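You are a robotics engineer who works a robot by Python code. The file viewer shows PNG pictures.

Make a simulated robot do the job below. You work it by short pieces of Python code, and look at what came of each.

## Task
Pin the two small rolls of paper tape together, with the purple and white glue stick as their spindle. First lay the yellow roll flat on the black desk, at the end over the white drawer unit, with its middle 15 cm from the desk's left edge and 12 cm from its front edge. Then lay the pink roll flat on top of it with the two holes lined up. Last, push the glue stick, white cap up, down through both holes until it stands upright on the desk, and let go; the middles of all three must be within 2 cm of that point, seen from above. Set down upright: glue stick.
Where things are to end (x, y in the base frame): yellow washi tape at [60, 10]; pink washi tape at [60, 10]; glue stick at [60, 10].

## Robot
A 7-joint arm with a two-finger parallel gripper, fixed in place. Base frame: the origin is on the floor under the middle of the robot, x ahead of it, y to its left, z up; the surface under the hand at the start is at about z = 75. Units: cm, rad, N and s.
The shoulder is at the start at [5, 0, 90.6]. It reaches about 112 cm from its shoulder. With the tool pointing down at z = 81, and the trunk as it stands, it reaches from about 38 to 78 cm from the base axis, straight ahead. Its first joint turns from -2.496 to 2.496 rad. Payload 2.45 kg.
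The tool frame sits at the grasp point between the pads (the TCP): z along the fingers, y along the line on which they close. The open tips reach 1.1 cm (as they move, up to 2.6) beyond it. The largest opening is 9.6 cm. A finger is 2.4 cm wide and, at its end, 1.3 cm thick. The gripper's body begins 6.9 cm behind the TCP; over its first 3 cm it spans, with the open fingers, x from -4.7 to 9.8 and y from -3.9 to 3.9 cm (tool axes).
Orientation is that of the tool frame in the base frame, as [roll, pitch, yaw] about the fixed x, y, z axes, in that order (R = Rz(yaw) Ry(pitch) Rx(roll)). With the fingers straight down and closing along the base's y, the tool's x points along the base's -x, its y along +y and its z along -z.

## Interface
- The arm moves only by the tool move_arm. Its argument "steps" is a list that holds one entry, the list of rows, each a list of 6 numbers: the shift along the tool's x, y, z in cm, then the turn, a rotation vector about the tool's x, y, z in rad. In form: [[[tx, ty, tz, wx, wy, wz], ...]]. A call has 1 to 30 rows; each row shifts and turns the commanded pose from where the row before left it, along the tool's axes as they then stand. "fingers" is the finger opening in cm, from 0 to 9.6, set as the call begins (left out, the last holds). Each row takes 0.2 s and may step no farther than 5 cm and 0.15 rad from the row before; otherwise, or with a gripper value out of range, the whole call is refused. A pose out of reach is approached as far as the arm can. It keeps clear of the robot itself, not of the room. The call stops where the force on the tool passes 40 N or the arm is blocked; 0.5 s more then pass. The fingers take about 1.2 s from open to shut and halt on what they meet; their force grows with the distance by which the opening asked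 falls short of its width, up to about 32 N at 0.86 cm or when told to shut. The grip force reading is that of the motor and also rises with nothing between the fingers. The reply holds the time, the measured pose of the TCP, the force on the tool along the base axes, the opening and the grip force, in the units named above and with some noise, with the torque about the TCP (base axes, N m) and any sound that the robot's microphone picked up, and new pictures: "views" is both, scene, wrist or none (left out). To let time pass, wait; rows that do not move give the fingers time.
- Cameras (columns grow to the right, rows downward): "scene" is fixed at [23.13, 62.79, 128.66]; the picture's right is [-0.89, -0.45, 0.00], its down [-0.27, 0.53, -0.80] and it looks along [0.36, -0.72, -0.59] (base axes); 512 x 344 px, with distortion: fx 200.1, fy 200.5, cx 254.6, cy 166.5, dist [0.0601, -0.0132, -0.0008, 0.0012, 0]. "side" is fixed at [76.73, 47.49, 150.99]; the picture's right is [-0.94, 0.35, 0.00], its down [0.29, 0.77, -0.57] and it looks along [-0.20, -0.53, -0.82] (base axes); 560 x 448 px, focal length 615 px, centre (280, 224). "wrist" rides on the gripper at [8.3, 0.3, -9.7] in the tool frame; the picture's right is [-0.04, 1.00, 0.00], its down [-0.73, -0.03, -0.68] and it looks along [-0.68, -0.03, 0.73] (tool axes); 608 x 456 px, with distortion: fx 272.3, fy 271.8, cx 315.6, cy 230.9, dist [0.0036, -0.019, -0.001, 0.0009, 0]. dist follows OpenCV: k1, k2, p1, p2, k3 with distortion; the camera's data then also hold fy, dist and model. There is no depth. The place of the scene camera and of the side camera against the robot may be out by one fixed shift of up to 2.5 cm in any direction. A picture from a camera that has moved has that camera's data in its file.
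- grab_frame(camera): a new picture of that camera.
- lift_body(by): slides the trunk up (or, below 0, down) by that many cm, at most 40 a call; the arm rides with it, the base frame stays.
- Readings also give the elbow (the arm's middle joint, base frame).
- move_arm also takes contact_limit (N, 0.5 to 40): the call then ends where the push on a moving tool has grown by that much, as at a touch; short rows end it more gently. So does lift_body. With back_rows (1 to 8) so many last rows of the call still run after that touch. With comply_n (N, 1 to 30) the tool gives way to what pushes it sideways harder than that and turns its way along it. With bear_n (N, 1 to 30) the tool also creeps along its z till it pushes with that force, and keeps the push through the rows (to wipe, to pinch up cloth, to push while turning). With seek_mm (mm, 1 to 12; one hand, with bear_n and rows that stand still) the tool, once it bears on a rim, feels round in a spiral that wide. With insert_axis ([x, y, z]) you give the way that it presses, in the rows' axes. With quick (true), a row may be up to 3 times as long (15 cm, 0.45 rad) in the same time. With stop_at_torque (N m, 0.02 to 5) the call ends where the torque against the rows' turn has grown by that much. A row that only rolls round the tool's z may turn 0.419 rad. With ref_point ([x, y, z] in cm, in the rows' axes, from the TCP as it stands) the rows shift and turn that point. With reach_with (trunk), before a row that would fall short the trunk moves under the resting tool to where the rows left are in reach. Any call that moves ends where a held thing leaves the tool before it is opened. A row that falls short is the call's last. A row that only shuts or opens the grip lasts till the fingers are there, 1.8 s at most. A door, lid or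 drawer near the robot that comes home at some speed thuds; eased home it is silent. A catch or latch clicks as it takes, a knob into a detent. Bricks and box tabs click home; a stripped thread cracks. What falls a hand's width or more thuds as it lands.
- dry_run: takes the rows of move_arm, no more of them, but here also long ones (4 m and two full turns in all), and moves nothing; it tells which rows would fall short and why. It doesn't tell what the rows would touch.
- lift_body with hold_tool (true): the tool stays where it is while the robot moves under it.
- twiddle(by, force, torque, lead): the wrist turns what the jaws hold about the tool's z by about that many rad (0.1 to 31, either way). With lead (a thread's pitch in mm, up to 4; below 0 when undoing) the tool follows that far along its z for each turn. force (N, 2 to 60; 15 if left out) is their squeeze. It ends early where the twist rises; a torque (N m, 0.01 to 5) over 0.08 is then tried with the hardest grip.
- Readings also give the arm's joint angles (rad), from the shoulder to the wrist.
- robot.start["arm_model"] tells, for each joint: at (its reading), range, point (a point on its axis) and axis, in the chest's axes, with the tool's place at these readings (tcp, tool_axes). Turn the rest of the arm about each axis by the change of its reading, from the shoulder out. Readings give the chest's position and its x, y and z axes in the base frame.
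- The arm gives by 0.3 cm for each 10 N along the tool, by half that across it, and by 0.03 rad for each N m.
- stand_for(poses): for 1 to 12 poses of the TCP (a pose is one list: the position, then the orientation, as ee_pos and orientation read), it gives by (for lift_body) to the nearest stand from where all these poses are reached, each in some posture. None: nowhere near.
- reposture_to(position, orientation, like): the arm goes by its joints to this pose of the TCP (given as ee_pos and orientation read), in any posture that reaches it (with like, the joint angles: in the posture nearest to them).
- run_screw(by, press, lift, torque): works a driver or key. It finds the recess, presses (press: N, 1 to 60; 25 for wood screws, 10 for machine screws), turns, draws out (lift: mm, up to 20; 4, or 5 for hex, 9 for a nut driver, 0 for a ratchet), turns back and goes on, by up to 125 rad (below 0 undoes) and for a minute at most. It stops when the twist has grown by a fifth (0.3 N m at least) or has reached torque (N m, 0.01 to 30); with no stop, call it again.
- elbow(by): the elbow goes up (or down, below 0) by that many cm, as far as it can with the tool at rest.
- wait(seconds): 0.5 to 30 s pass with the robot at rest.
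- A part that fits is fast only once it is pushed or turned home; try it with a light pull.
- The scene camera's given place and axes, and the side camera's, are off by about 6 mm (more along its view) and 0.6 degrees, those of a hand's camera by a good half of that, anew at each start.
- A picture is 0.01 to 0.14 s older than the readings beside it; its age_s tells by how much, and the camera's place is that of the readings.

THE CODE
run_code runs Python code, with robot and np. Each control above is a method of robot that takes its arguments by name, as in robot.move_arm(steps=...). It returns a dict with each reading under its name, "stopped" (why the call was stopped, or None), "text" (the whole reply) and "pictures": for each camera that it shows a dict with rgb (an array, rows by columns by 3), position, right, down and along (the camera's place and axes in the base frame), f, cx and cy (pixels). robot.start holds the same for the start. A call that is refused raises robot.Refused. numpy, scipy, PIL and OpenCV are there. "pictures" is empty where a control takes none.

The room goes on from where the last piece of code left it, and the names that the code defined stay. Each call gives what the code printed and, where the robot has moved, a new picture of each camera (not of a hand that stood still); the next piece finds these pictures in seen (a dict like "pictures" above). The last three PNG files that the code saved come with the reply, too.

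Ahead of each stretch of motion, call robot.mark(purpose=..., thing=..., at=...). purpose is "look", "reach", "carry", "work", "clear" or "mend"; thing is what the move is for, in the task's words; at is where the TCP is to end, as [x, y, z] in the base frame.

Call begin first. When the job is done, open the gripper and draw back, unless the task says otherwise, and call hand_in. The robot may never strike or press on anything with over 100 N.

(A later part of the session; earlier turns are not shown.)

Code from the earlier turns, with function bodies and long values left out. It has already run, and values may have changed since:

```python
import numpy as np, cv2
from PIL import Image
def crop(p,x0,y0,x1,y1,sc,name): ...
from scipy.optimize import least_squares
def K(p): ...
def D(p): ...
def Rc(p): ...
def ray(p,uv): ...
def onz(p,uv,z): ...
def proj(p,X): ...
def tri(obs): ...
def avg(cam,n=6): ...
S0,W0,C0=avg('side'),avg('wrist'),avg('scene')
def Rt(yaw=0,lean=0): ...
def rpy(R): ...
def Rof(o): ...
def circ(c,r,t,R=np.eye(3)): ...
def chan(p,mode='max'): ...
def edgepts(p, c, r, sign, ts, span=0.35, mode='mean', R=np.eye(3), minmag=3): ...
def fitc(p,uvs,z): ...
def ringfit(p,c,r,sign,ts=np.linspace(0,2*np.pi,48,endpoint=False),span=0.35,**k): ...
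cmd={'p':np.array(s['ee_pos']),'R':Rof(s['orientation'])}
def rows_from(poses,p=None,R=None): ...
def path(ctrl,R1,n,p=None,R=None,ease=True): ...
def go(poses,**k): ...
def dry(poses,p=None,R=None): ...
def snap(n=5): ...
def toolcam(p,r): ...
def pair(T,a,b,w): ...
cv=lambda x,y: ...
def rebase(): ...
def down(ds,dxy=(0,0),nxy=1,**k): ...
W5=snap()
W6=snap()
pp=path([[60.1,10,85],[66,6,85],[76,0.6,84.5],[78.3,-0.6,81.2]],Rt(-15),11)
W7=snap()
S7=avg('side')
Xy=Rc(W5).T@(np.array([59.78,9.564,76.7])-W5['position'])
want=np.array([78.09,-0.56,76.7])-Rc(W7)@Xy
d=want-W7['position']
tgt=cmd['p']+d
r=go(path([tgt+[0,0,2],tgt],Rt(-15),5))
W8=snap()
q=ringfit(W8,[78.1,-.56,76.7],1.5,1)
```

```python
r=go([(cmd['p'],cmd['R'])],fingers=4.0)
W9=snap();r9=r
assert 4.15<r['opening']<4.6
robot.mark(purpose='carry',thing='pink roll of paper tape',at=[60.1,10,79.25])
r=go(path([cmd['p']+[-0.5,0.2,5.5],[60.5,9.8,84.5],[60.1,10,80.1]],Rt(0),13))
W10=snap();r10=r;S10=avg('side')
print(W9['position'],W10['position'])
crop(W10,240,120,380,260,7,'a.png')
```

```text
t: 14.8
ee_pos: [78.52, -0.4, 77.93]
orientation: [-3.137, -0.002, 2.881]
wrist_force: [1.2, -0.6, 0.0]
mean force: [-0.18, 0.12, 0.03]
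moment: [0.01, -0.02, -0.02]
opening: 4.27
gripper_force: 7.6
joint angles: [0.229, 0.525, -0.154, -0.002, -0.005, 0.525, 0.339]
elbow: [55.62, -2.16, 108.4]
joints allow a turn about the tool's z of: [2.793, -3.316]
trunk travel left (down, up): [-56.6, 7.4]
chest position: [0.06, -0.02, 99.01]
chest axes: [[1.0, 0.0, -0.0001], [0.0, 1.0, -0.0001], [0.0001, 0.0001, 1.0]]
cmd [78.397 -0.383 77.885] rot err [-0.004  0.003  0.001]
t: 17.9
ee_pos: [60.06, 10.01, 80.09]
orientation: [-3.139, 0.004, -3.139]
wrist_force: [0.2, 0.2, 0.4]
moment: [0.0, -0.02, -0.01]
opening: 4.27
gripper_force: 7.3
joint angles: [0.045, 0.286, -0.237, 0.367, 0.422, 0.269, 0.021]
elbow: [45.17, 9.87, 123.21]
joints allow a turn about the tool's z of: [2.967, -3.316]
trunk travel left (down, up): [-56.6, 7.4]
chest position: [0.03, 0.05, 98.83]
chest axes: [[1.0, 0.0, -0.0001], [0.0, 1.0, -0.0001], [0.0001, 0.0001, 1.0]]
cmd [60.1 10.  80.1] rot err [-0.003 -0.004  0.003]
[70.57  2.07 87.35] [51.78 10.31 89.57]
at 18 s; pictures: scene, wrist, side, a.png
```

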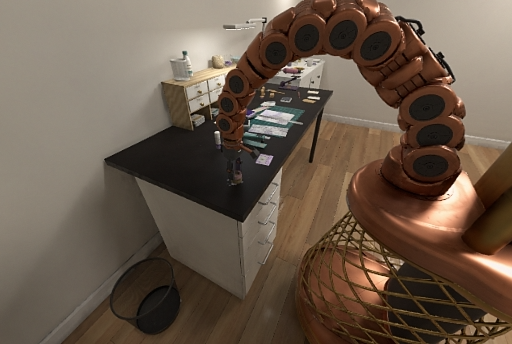

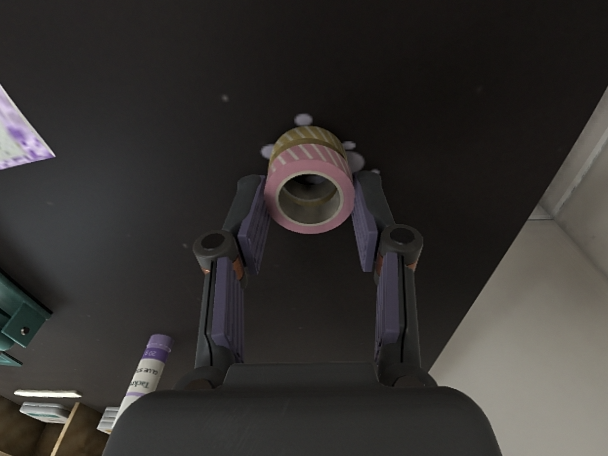

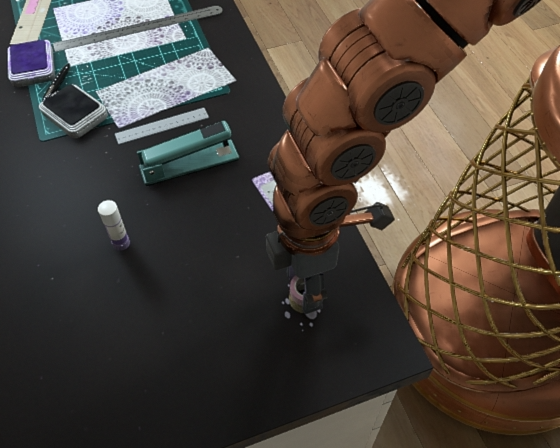

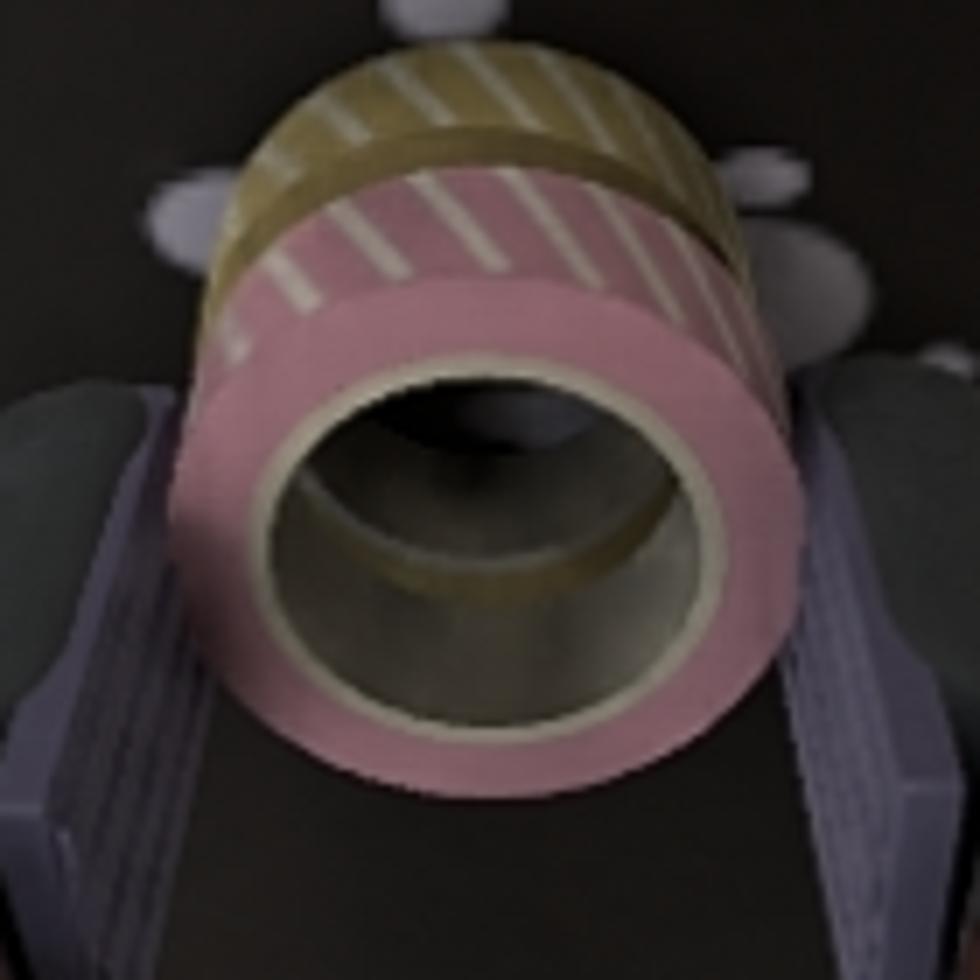

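```python
def overlay(p,circs,box,sc,name):
    x0,y0,x1,y1=box
    im=np.array(Image.fromarray(p['rgb']).crop(box).resize(((x1-x0)*sc,(y1-y0)*sc),Image.BICUBIC))
    im=(255*(im/255.)**0.7).astype(np.uint8)
    for cc in circs:
        c,r_,col=cc[:3]; R=cc[3] if len(cc)>3 else np.eye(3)
        for u in proj(p,circ(c,r_,np.linspace(0,2*np.pi,72),R)):
            cv2.circle(im,(int((u[0]+.5-x0)*sc),int((u[1]+.5-y0)*sc)),1,col,-1)
    Image.fromarray(im).save(name)
far=np.linspace(-1.2,1.2,25)
for nm,p,c in(('y W6',W6,[59.78,9.56,76.7]),('p W8',W8,[78,-.6,76.7]),('p W9',W9,[78,-.6,76.7]),('p W10',W10,[59.6,9.7,78.9])):
    print(nm,ringfit(p,c,1.5,1,span=.12 if nm!='p W10' else .25)[:3],ringfit(p,c,2.25,-1,ts=np.linspace(-1.4,1.4,31),span=.2)[:3])
cy=np.array([59.75,9.6,76.7])
ub=edgepts(W10,cy-[0,0,1.5],2.25,-1,np.linspace(2.2,4.0,25),0.2,minmag=2)
ut=edgepts(W10,cy,2.25,1,np.linspace(2.2,4.2,25),0.15,minmag=1)
ui=edgepts(W10,cy,1.5,1,np.linspace(-1,.7,25),0.15,minmag=1)
def fixr(p,sets,c0):
    f=lambda c:np.concatenate([[np.linalg.norm(onz(p,u,z)[:2]-c)-r_ for u in us] for us,z,r_ in sets])
    o=least_squares(f,c0[:2],loss='soft_l1',f_scale=.02);return o.x,np.median(abs(o.fun))
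print(fixr(W10,[(ub,75.2,2.25)],cy),fixr(W10,[(ut,76.7,2.25)],cy),fixr(W10,[(ui,76.7,1.5)],cy))
q=fixr(W10,[(ub,75.2,2.25),(ut,76.7,2.25),(ui,76.7,1.5)],cy);print(q)
overlay(W10,[([*q[0],75.2],2.25,(0,255,0)),([*q[0],76.7],2.25,(0,255,255)),([*q[0],76.7],1.5,(0,255,255)),([*q[0],78.9],2.25,(255,0,0)),([*q[0],78.9],1.5,(255,0,0))],(240,110,380,250),7,'a.png')
```

```text
y W6 (array([59.775,  9.562,  1.502]), np.float64(0.004504193549244362), 48) (array([59.779,  9.564,  2.226]), np.float64(0.006209124006550493), 31)
p W8 (array([77.979, -0.623,  1.488]), np.float64(0.005305494477934047), 48) (array([77.971, -0.626,  2.208]), np.float64(0.00757479796076499), 31)
p W9 (array([77.974, -0.59 ,  1.488]), np.float64(0.003797868031154783), 48) (array([78.002, -0.593,  2.177]), np.float64(0.0060162521690529935), 31)
p W10 (array([59.668,  9.68 ,  1.493]), np.float64(0.003019924995926404), 48) (array([59.682,  9.683,  2.198]), np.float64(0.0073839897157821355), 31)
(array([59.744,  9.574]), np.float64(0.007417772872023498)) (array([59.749,  9.59 ]), np.float64(0.014217233692603193)) (array([59.709,  9.583]), np.float64(0.006351357146343606))
(array([59.733,  9.584]), np.float64(0.01723318921469552))
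at 18 s; pictures: a.png
```

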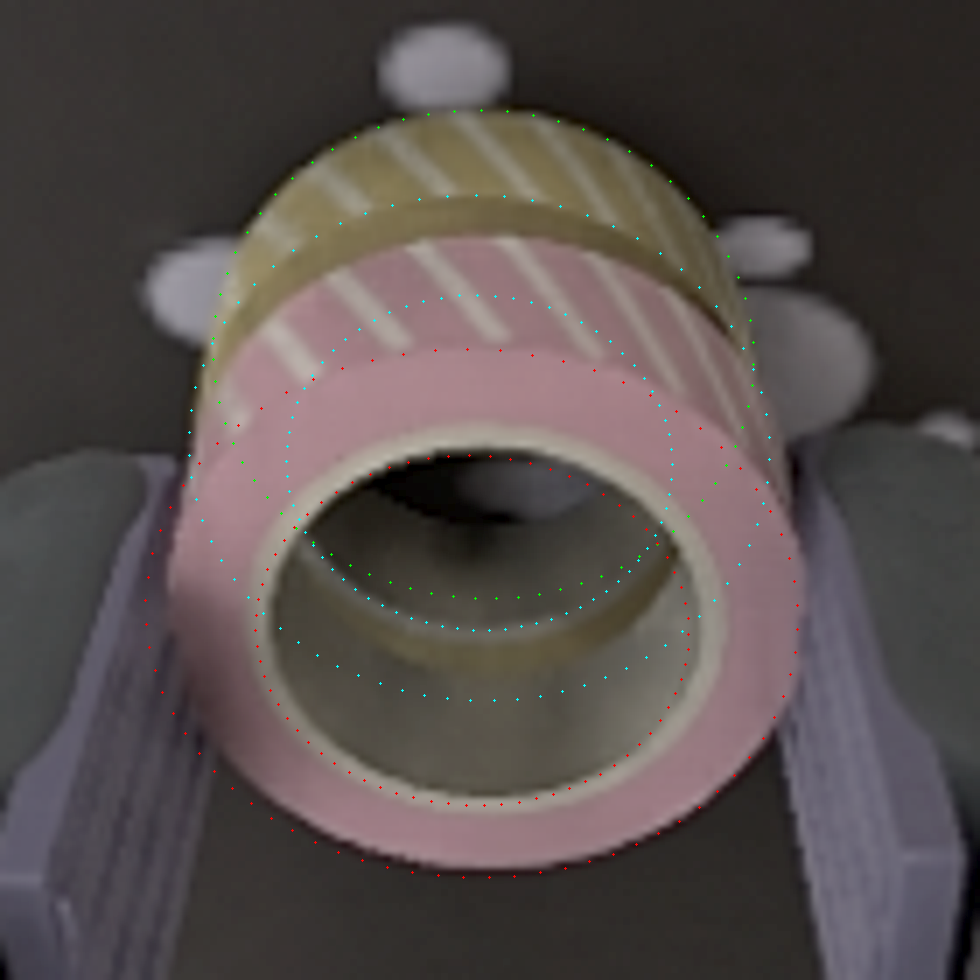

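```python
c_before=cmd['p'].copy()
r=down([.28,.2,.14,.1,.08],dxy=(0.04,-0.10),nxy=2,contact_limit=2.5)
W11=snap();r11=r;print(W11['position'])
def stackcheck(p):
    cy=np.array([59.75,9.58,76.7])
    ub=edgepts(p,cy-[0,0,1.5],2.25,-1,np.linspace(2.2,4.0,25),0.2,minmag=2)
    q=fixr(p,[(ub,75.2,2.235)],cy);print('yellow',q)
    print('pink',ringfit(p,[59.75,9.58,78.2],1.5,1,span=.25)[:3])
    overlay(p,[([*q[0],75.2],2.24,(0,255,0)),([*q[0],76.7],2.24,(0,255,255)),([*q[0],76.7],1.5,(0,255,255)),([*q[0],78.2],2.24,(255,0,0)),([*q[0],78.2],1.5,(255,0,0))],(240,110,380,250),7,'a.png')
stackcheck(W11)
```

```text
t: 19.7
ee_pos: [60.1, 9.9, 79.32]
orientation: [-3.141, 0.002, -3.141]
wrist_force: [-0.9, -0.1, 0.6]
moment: [-0.02, 0.02, 0.02]
opening: 4.27
gripper_force: 7.6
joint angles: [0.047, 0.291, -0.236, 0.367, 0.421, 0.264, 0.017]
elbow: [45.28, 9.52, 122.44]
joints allow a turn about the tool's z of: [2.967, -3.316]
trunk travel left (down, up): [-56.4, 7.6]
chest position: [0.02, 0.05, 98.83]
chest axes: [[1.0, 0.0, 0.0], [0.0, 1.0, -0.0001], [0.0, 0.0001, 1.0]]
stopped in row 5: the force on the tool changed by as much as was asked; the commanded pose now lies on the row's line, as far along as the tool got
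cmd [60.1   9.9  79.32] rot err [0. 0. 0.]
[51.85 10.21 88.83]
yellow (array([59.679,  9.603]), np.float64(0.005274544176729901))
pink (array([59.669,  9.584,  1.484]), np.float64(0.0029744525572119596), 48)
at 20 s; pictures: scene, wrist, side, a.png
```

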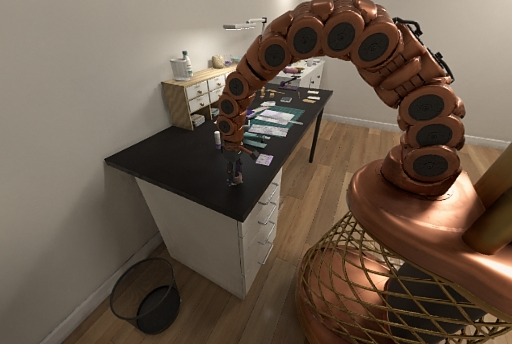

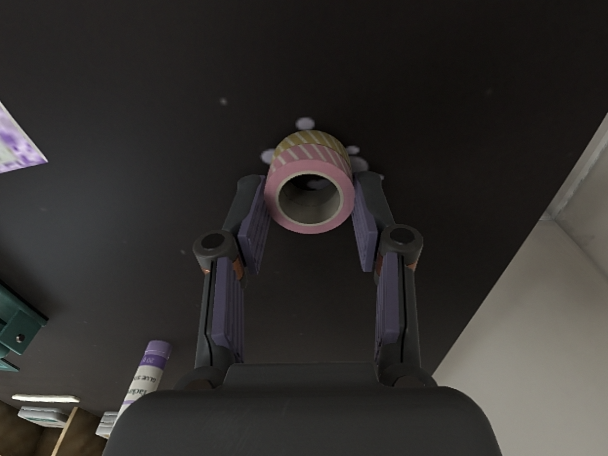

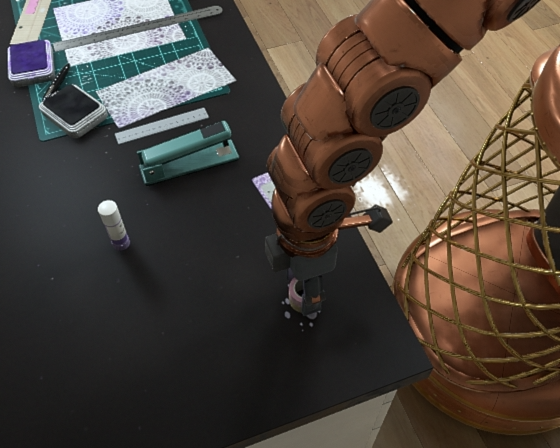

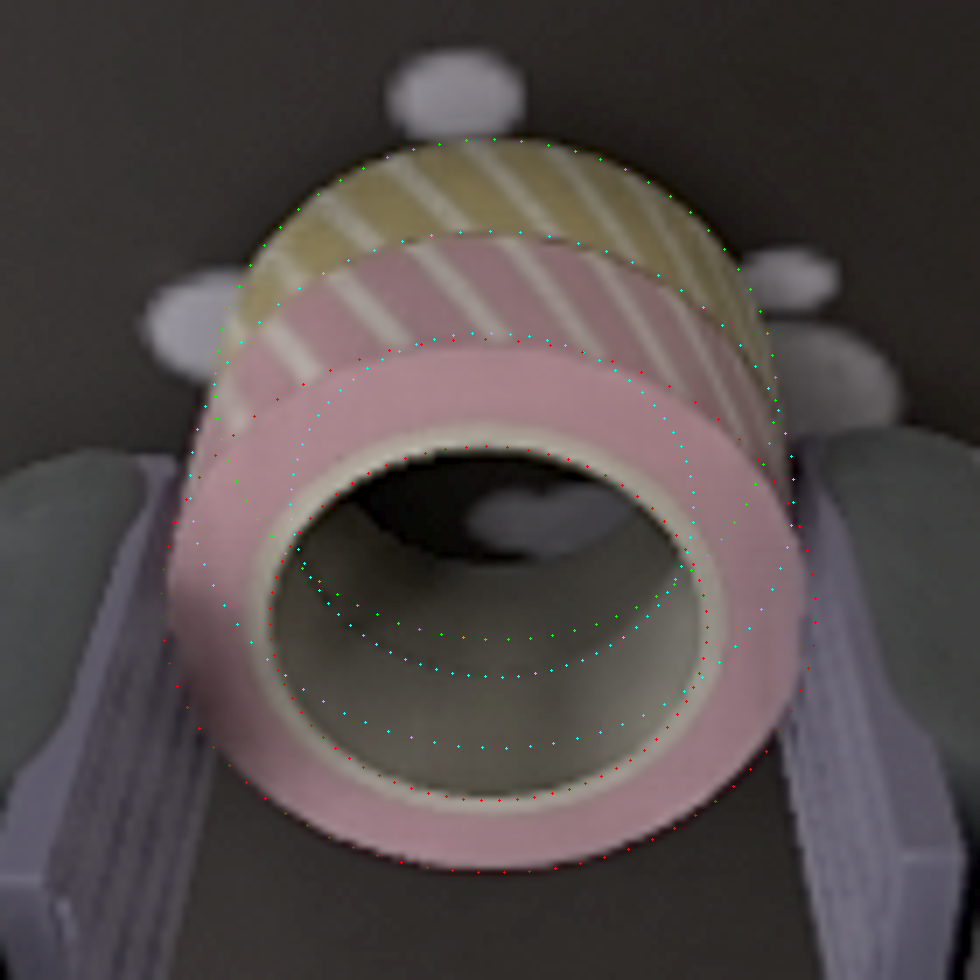

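```python
S11=avg('side',10)
az=np.arctan2(47.49+7,76.73-81.4)
ub=edgepts(S11,[81.4,-6.8,75],1.27,-1,np.linspace(az-1.2,az+1.5,25),0.4,mode='max',minmag=1)
print(fitc(S11,ub,75),fixr(S11,[(ub,75,1.27)],np.array([81.4,-6.8])))
for z in (83.5,84,84.5): 
    print(z,ringfit(S11,onz(S11,(107,207.2),z),1.27,-1)[:3], ringfit(W0,onz(W0,(241.5,326.5),z),1.27,-1,span=.5)[:3])
overlay(S11,[([81.41,-6.78,z],1.27,c) for z,c in((75,(0,255,0)),(84,(255,0,0)))],(85,190,145,260),14,'a.png')
crop(W10,100,320,200,430,9,'b.png')
```

```text
(array([81.347, -6.875,  1.218]), np.float64(0.012997772719292477), 25) (array([81.376, -6.928]), np.float64(0.019462022995205386))
83.5 (array([81.441, -7.185,  1.278]), np.float64(0.012007381307576503), 47) (array([82.259, -8.843,  1.302]), np.float64(0.03001073340257543), 47)
84 (array([81.406, -6.781,  1.269]), np.float64(0.01106463044078887), 47) (array([81.324, -8.526,  1.272]), np.float64(0.02972703913553021), 47)
84.5 (array([81.372, -6.376,  1.259]), np.float64(0.011995682320243617), 47) (array([80.389, -8.217,  1.243]), np.float64(0.025336387971583108), 47)
at 20 s; pictures: a.png, b.png
```

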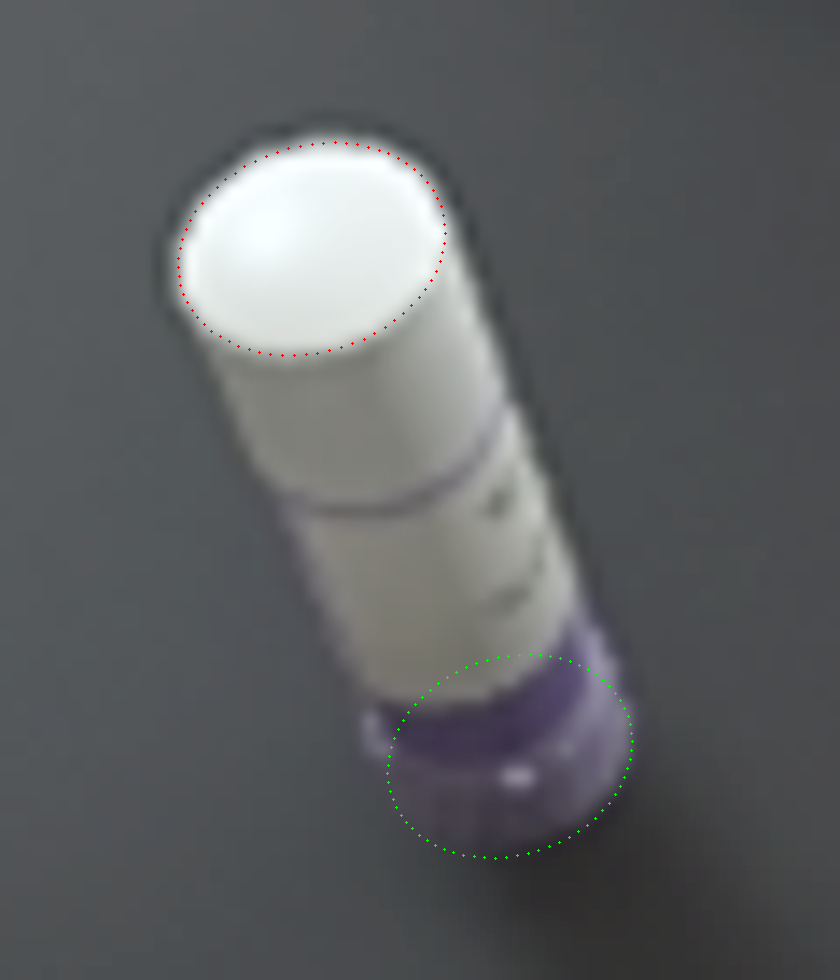

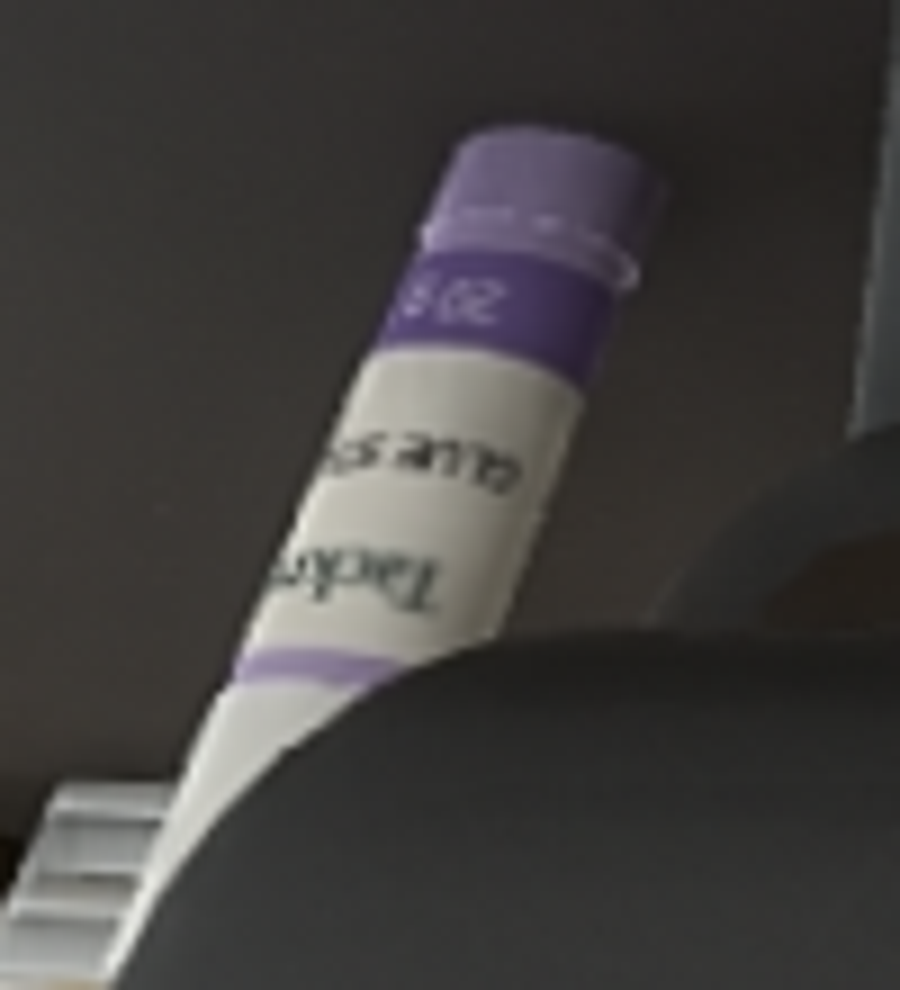

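```python
cmd['p']=c_before+[0.04,-0.1,-0.77];cmd['R']=Rt(0)
robot.mark(purpose='clear',thing='pink roll of paper tape',at=list(map(float,cmd['p'])))
r=go([(cmd['p'],cmd['R'])],fingers=6.2)
W12=snap();r12=r;stackcheck(W12)
robot.mark(purpose='reach',thing='glue stick',at=[81.7,-8.1,81.9])
p0=cmd['p']
pp=path([p0+[0,0,5],p0+[0.5,-0.5,7],[71,-6.8,86.5],[78,-7.7,84.0]],Rt(-6,15),12)
print(np.array([q for q,_ in pp])[:4]);dry(pp)
r=go(pp)
W13=snap();r13=r;S13=avg('side')
crop(W13,160,60,460,380,3,'b.png');crop(S13,275,255,340,330,12,'c.png')
```

```text
t: 20.5
ee_pos: [60.1, 9.92, 79.3]
orientation: [-3.139, 0.002, -3.141]
wrist_force: [-0.3, 1.1, -0.6]
mean force: [0.24, -0.02, -0.03]
moment: [0.03, 0.03, -0.04]
opening: 6.26
gripper_force: 0.0
joint angles: [0.047, 0.291, -0.236, 0.367, 0.421, 0.264, 0.019]
elbow: [45.28, 9.52, 122.44]
joints allow a turn about the tool's z of: [2.967, -3.316]
trunk travel left (down, up): [-56.4, 7.6]
chest position: [0.02, 0.05, 98.83]
chest axes: [[1.0, 0.0, 0.0], [0.0, 1.0, -0.0001], [0.0, 0.0001, 1.0]]
cmd [60.14  9.9  79.33] rot err [-0.003 -0.002  0.001]
yellow (array([59.681,  9.598]), np.float64(0.008321556234765382))
pink (array([59.661,  9.586,  1.481]), np.float64(0.004453580166325577), 48)
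[[60.153  9.884 80.311]
 [60.331  9.639 81.979]
 [61.182  8.441 83.758]
 [62.744  6.3   84.84 ]]
every row is in reach
t: 23.4
ee_pos: [78.03, -7.95, 84.14]
orientation: [-3.139, 0.26, 3.038]
wrist_force: [0.1, 0.1, 0.2]
moment: [0.0, -0.04, -0.03]
opening: 6.26
gripper_force: 0.1
joint angles: [0.344, 0.379, -0.178, 0.195, 0.145, 0.316, 0.035]
elbow: [51.43, -5.44, 119.36]
joints allow a turn about the tool's z of: [2.967, -3.142]
trunk travel left (down, up): [-56.4, 7.6]
chest position: [0.02, 0.05, 98.83]
chest axes: [[1.0, 0.0, 0.0], [0.0, 1.0, -0.0001], [0.0, 0.0001, 1.0]]
cmd [78.  -7.7 84. ] rot err [-0.002  0.002  0.   ]
at 23 s; pictures: scene, wrist, side, a.png, b.png, c.png
```

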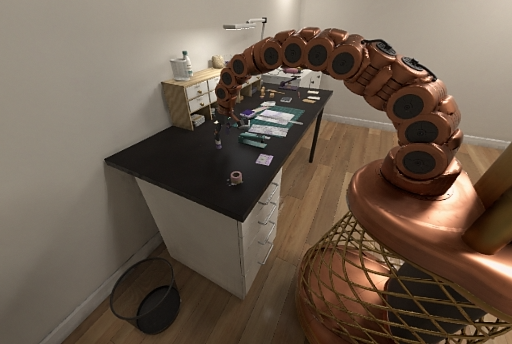

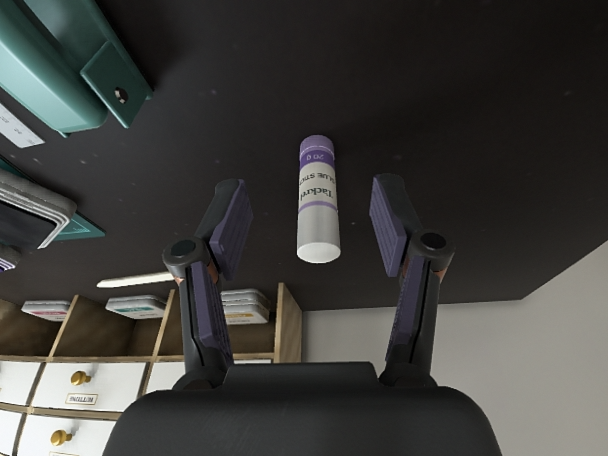

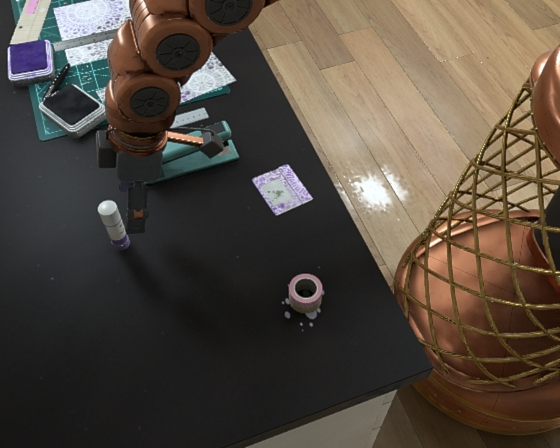

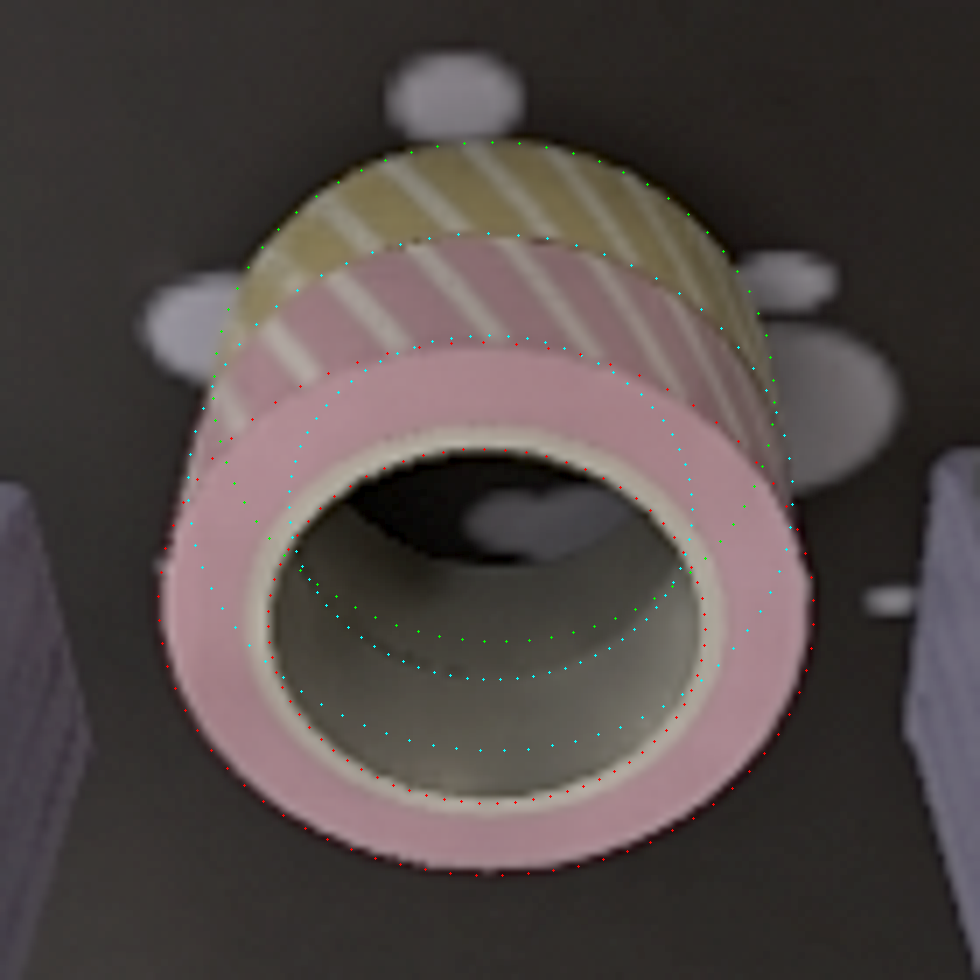

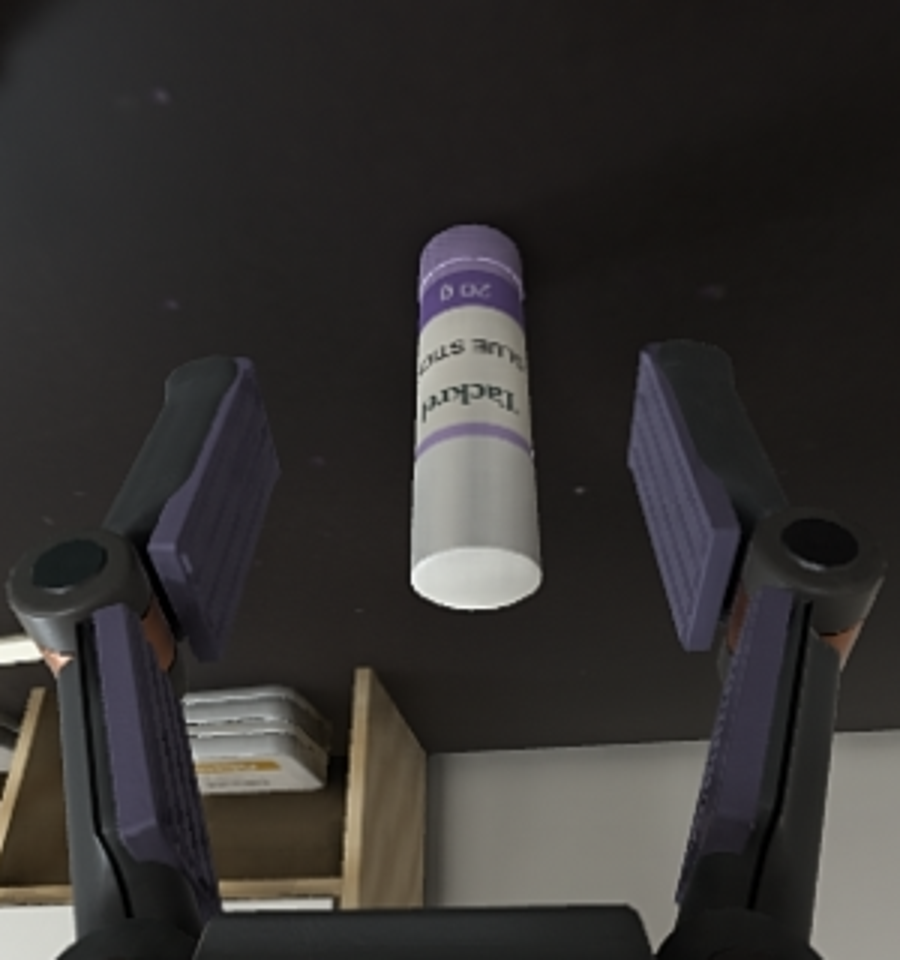

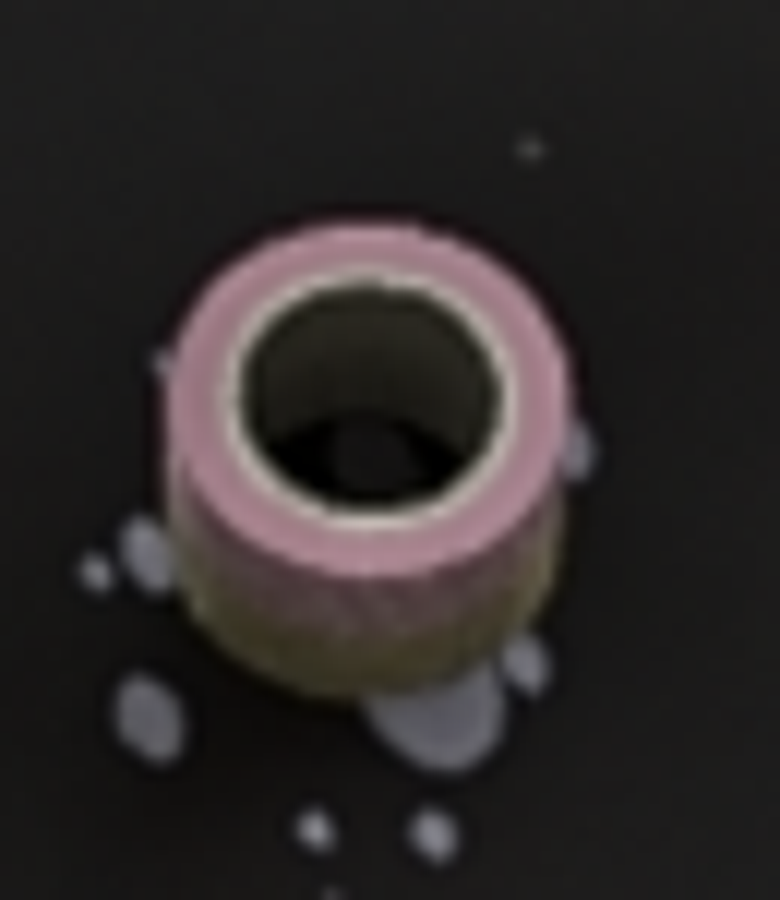

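```python
print('pink in side',ringfit(S13,[59.45,11.07,78.0],1.5,1)[:3])
for z in (83.8,84.0,84.2,84.4): print(z,ringfit(W13,onz(W13,(318.5,252.3),z),1.25,-1,span=.35)[:3])
ub=edgepts(W13,[81.4,-8.3,75.2],1.25,-1,np.linspace(np.pi-1.3,np.pi+1.1,25),0.5,mode='max',minmag=2)
print(fitc(W13,ub,75.2),fixr(W13,[(ub,75.2,1.25)],np.array([81.4,-8.3])))
Xt=Xy+Rc(W5).T@np.array([0.15,0,1.2])
print('tcp nominal',W13['position']+Rc(W13)@Xt)
overlay(W13,[([81.45,-8.2,z],1.25,c) for z,c in((75.2,(0,255,0)),(84.2,(255,0,0)))],(270,120,370,280),6,'a.png')
```

```text
pink in side (array([59.469, 11.049,  1.453]), np.float64(0.010250391153125649), 48)
83.8 (array([81.568, -8.403,  1.289]), np.float64(0.016714434704904857), 48)
84.0 (array([81.192, -8.354,  1.254]), np.float64(0.01573905805235165), 48)
84.2 (array([80.814, -8.306,  1.22 ]), np.float64(0.016719200477245177), 48)
84.4 (array([80.438, -8.257,  1.185]), np.float64(0.014033009294483367), 48)
(array([81.237, -8.39 ,  1.25 ]), np.float64(0.00766215733078468), 25) (array([81.237, -8.39 ]), np.float64(0.007663234835399324))
tcp nominal [77.633 -8.307 84.16 ]
at 23 s; pictures: a.png
```

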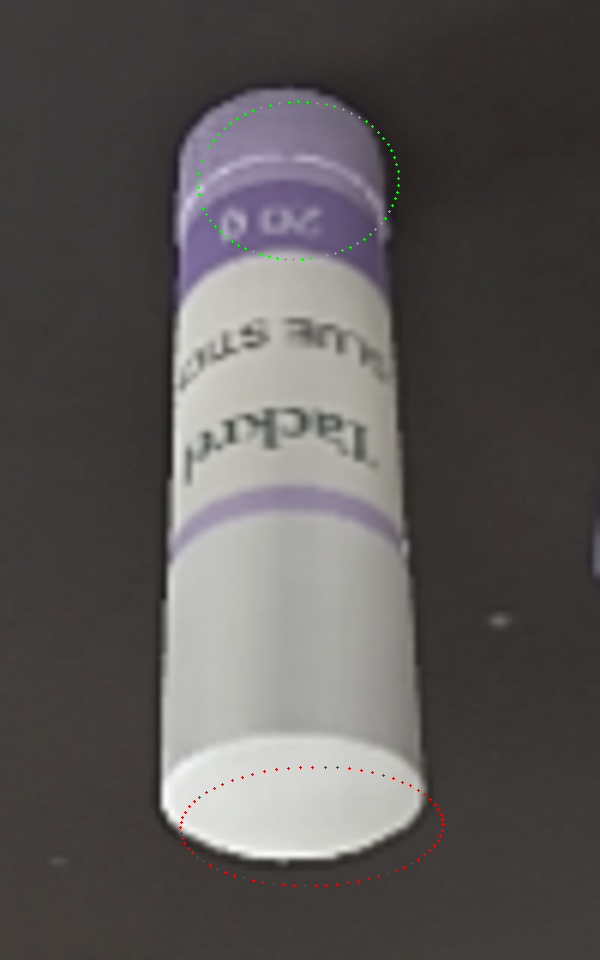

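```python
tgt=cmd['p']+[3.58,-0.06,-2.25]
robot.mark(purpose='reach',thing='glue stick',at=list(map(float,tgt)))
r=go(path([tgt],Rt(-6,15),5),fingers=4.4)
W14=snap();r14=r
ub=edgepts(W14,[81.24,-8.39,75.2],1.25,-1,np.linspace(np.pi-1.3,np.pi+1.1,25),0.4,mode='max',minmag=2)
print(fitc(W14,ub,75.2),fixr(W14,[(ub,75.2,1.25)],np.array([81.4,-8.3])))
print(ringfit(W14,[81.2,-8.36,84],1.25,-1,span=.35)[:3])
print('tcp nominal',W14['position']+Rc(W14)@Xt)
crop(W14,210,80,410,340,4,'a.png')
```

```text
t: 24.8
ee_pos: [81.55, -7.87, 81.71]
orientation: [-3.139, 0.258, 3.038]
wrist_force: [-0.6, 0.5, 0.2]
moment: [0.01, -0.03, 0.02]
opening: 4.43
gripper_force: 0.0
joint angles: [0.342, 0.442, -0.169, 0.115, 0.058, 0.363, 0.084]
elbow: [53.57, -6.21, 114.76]
joints allow a turn about the tool's z of: [3.142, -3.142]
trunk travel left (down, up): [-56.4, 7.6]
chest position: [0.02, 0.05, 98.83]
chest axes: [[1.0, 0.0, 0.0], [0.0, 1.0, -0.0001], [0.0, 0.0001, 1.0]]
cmd [81.58 -7.76 81.75] rot err [-0.002  0.004  0.   ]
(array([81.25 , -8.365,  1.243]), np.float64(0.003690074473456706), 25) (array([81.258, -8.366]), np.float64(0.003962962909507262))
(array([81.056, -8.299,  1.215]), np.float64(0.029145837403859565), 45)
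tcp nominal [81.307 -8.186 81.73 ]
at 25 s; pictures: scene, wrist, side, a.png
```

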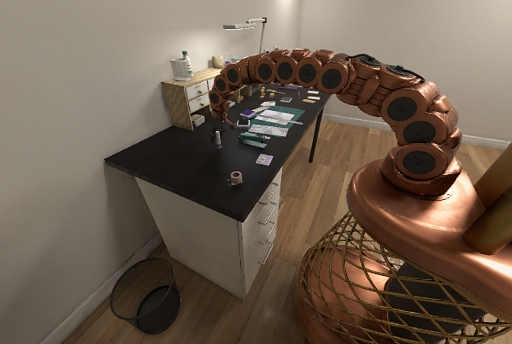

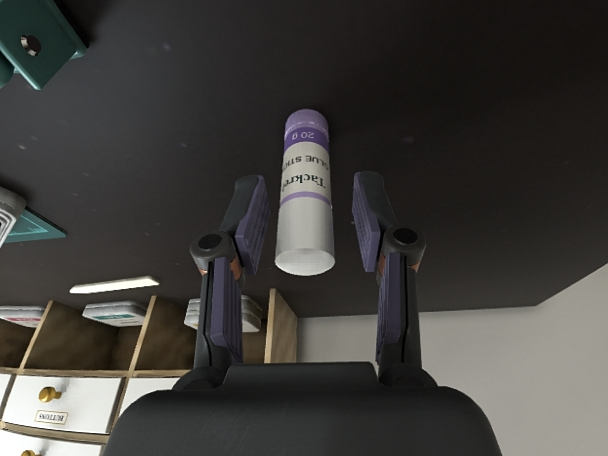

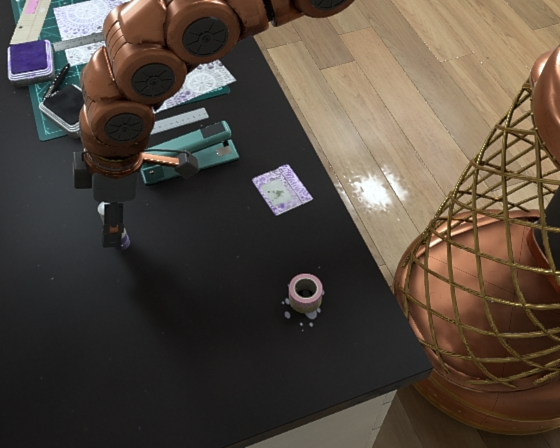

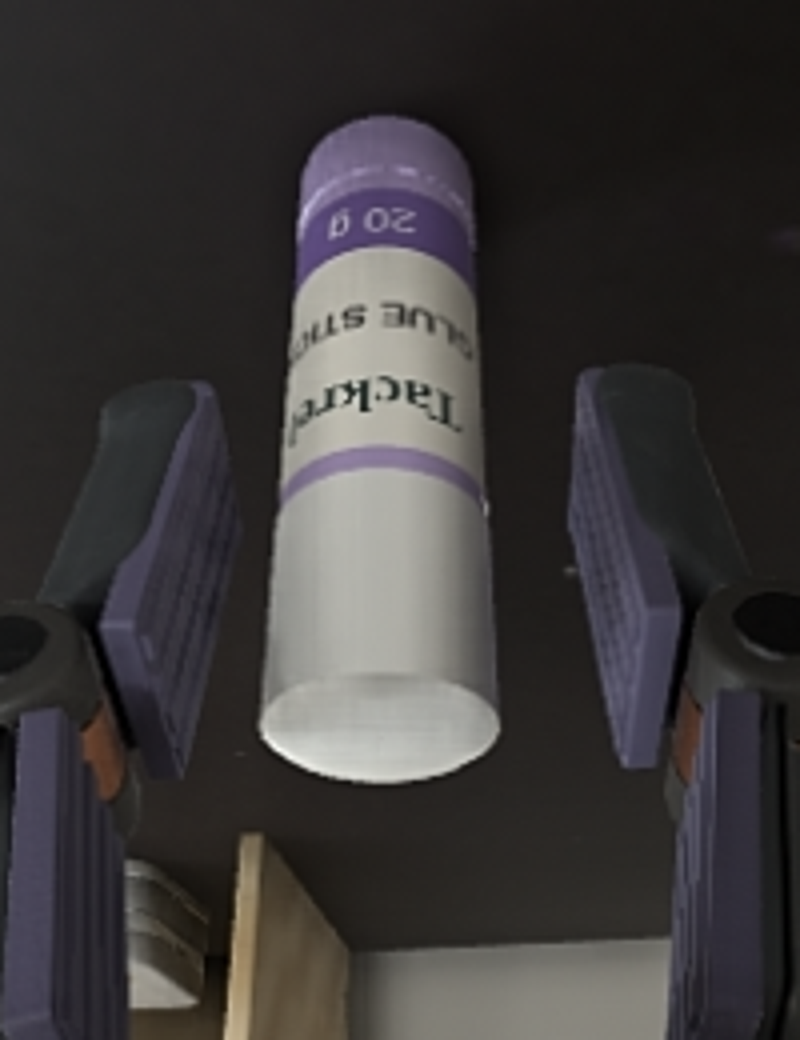

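```python
tgt=cmd['p']+[-0.02,-0.15,0.05]
r=go([(tgt,cmd['R'])]*3,fingers=1.8)
W15=snap();r15=r;S15=avg('side')
ub=edgepts(W15,[81.24,-8.39,75.2],1.25,-1,np.linspace(np.pi-1.3,np.pi+1.1,25),0.4,mode='max',minmag=2)
print(fitc(W15,ub,75.2),fixr(W15,[(ub,75.2,1.25)],np.array([81.4,-8.3])))
print(ringfit(W15,[81.2,-8.36,84],1.25,-1,span=.35)[:3])
print('tcp nominal',W15['position']+Rc(W15)@Xt,W15['position'])
crop(W15,210,80,410,340,4,'a.png')
```

```text
t: 25.4
ee_pos: [81.63, -8.05, 81.97]
orientation: [-3.137, 0.258, 3.038]
wrist_force: [0.1, 0.2, -0.6]
mean force: [0.49, -0.05, 0.66]
moment: [-0.03, -0.02, -0.04]
opening: 2.5
gripper_force: 13.8
joint angles: [0.342, 0.443, -0.169, 0.112, 0.056, 0.367, 0.082]
elbow: [53.51, -6.65, 114.73]
joints allow a turn about the tool's z of: [3.142, -3.142]
trunk travel left (down, up): [-56.4, 7.6]
chest position: [0.03, 0.04, 98.83]
chest axes: [[1.0, 0.0, -0.0001], [0.0, 1.0, 0.0], [0.0001, 0.0, 1.0]]
cmd [81.56 -7.91 81.8 ] rot err [-0.004  0.004 -0.   ]
(array([81.419, -8.375,  1.269]), np.float64(0.003667906537897503), 25) (array([81.397, -8.373]), np.float64(0.005545981659776489))
(array([81.349, -8.346,  1.263]), np.float64(0.02389835792145467), 43)
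tcp nominal [81.459 -8.36  81.984] [71.38 -6.63 89.09]
at 25 s; pictures: scene, wrist, side, a.png
```

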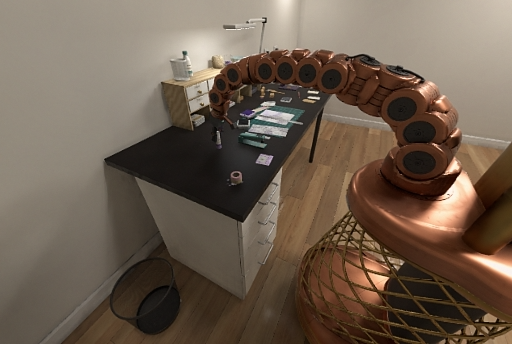

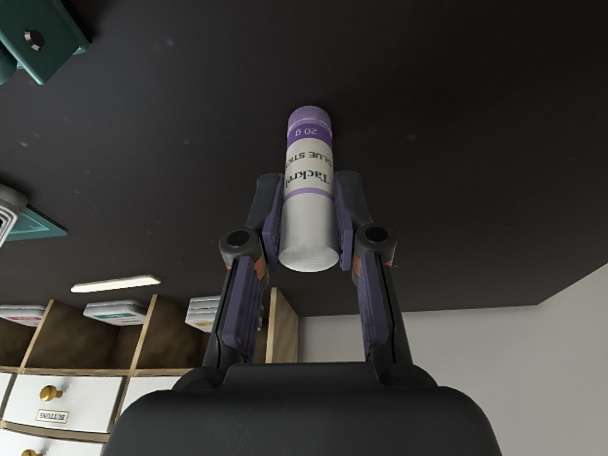

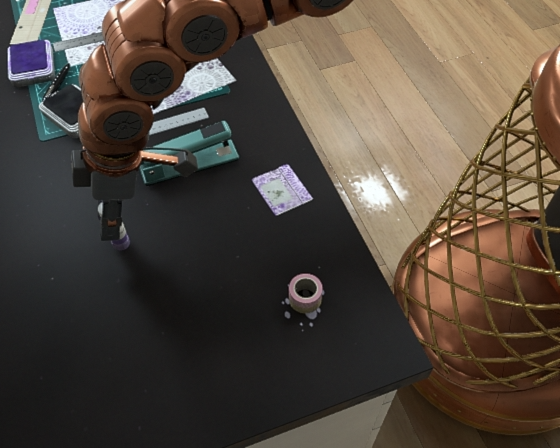

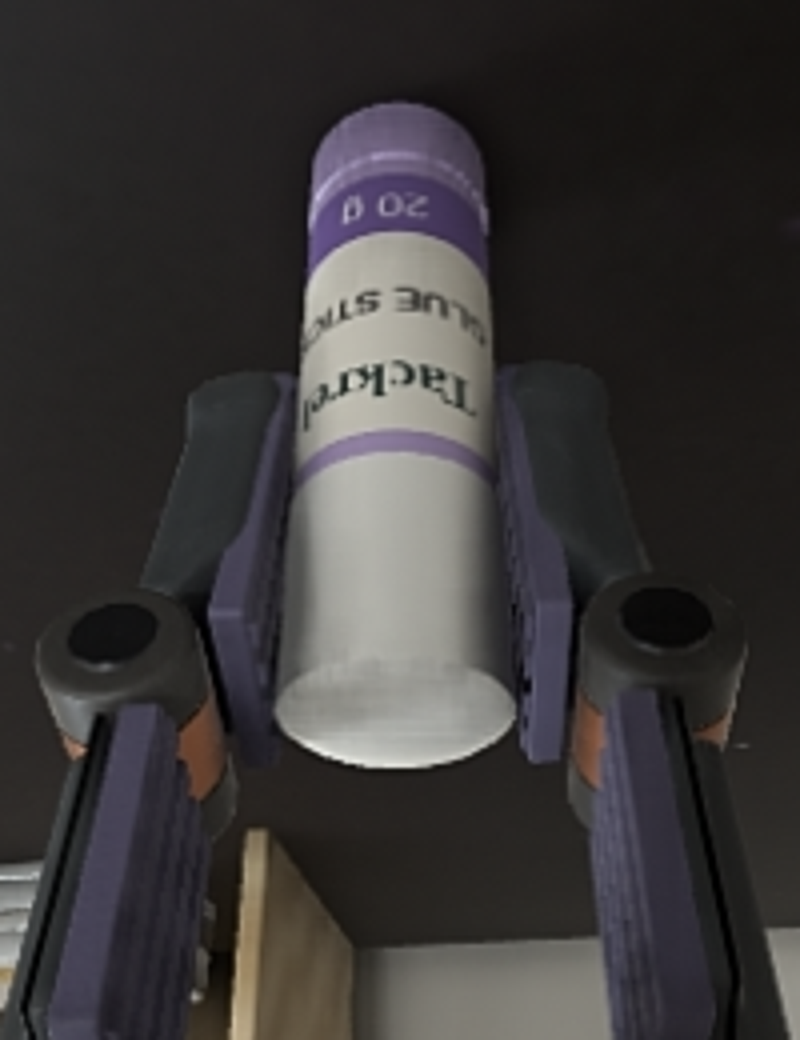

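```python
robot.mark(purpose='carry',thing='glue stick',at=[60.0,9.9,85.5])
p0=cmd['p']
pp=path([p0+[0,0,7.5],[61.5,8.6,89.5],[60.0,9.9,85.55]],Rt(0,15),15)
print(np.array([q for q,_ in pp])[-5:]);dry(pp)
r=go(pp)
W16=snap();r16=r;S16=avg('side',10)
print(W16['position'])
crop(W16,230,60,390,300,4,'a.png');crop(S16,270,240,345,330,11,'b.png')
```

```text
[[64.105  6.484 87.705]
 [62.486  7.824 87.294]
 [61.221  8.875 86.758]
 [60.379  9.579 86.132]
 [60.     9.9   85.55 ]]
every row is in reach
t: 28.9
ee_pos: [60.16, 9.76, 85.74]
orientation: [-3.14, 0.263, -3.141]
wrist_force: [0.0, 0.1, 0.2]
moment: [-0.02, 0.01, -0.02]
opening: 2.5
gripper_force: 18.8
joint angles: [-0.091, 0.211, -0.161, 0.456, 0.421, 0.145, -0.045]
elbow: [39.58, 10.32, 128.55]
joints allow a turn about the tool's z of: [3.316, -3.84]
trunk travel left (down, up): [-56.4, 7.6]
chest position: [0.02, 0.05, 98.83]
chest axes: [[1.0, 0.0, 0.0], [0.0, 1.0, -0.0001], [0.0, 0.0001, 1.0]]
cmd [60.    9.9  85.55] rot err [-0.002 -0.001  0.   ]
[49.59 10.14 92.75]
at 29 s; pictures: scene, wrist, side, a.png, b.png
```

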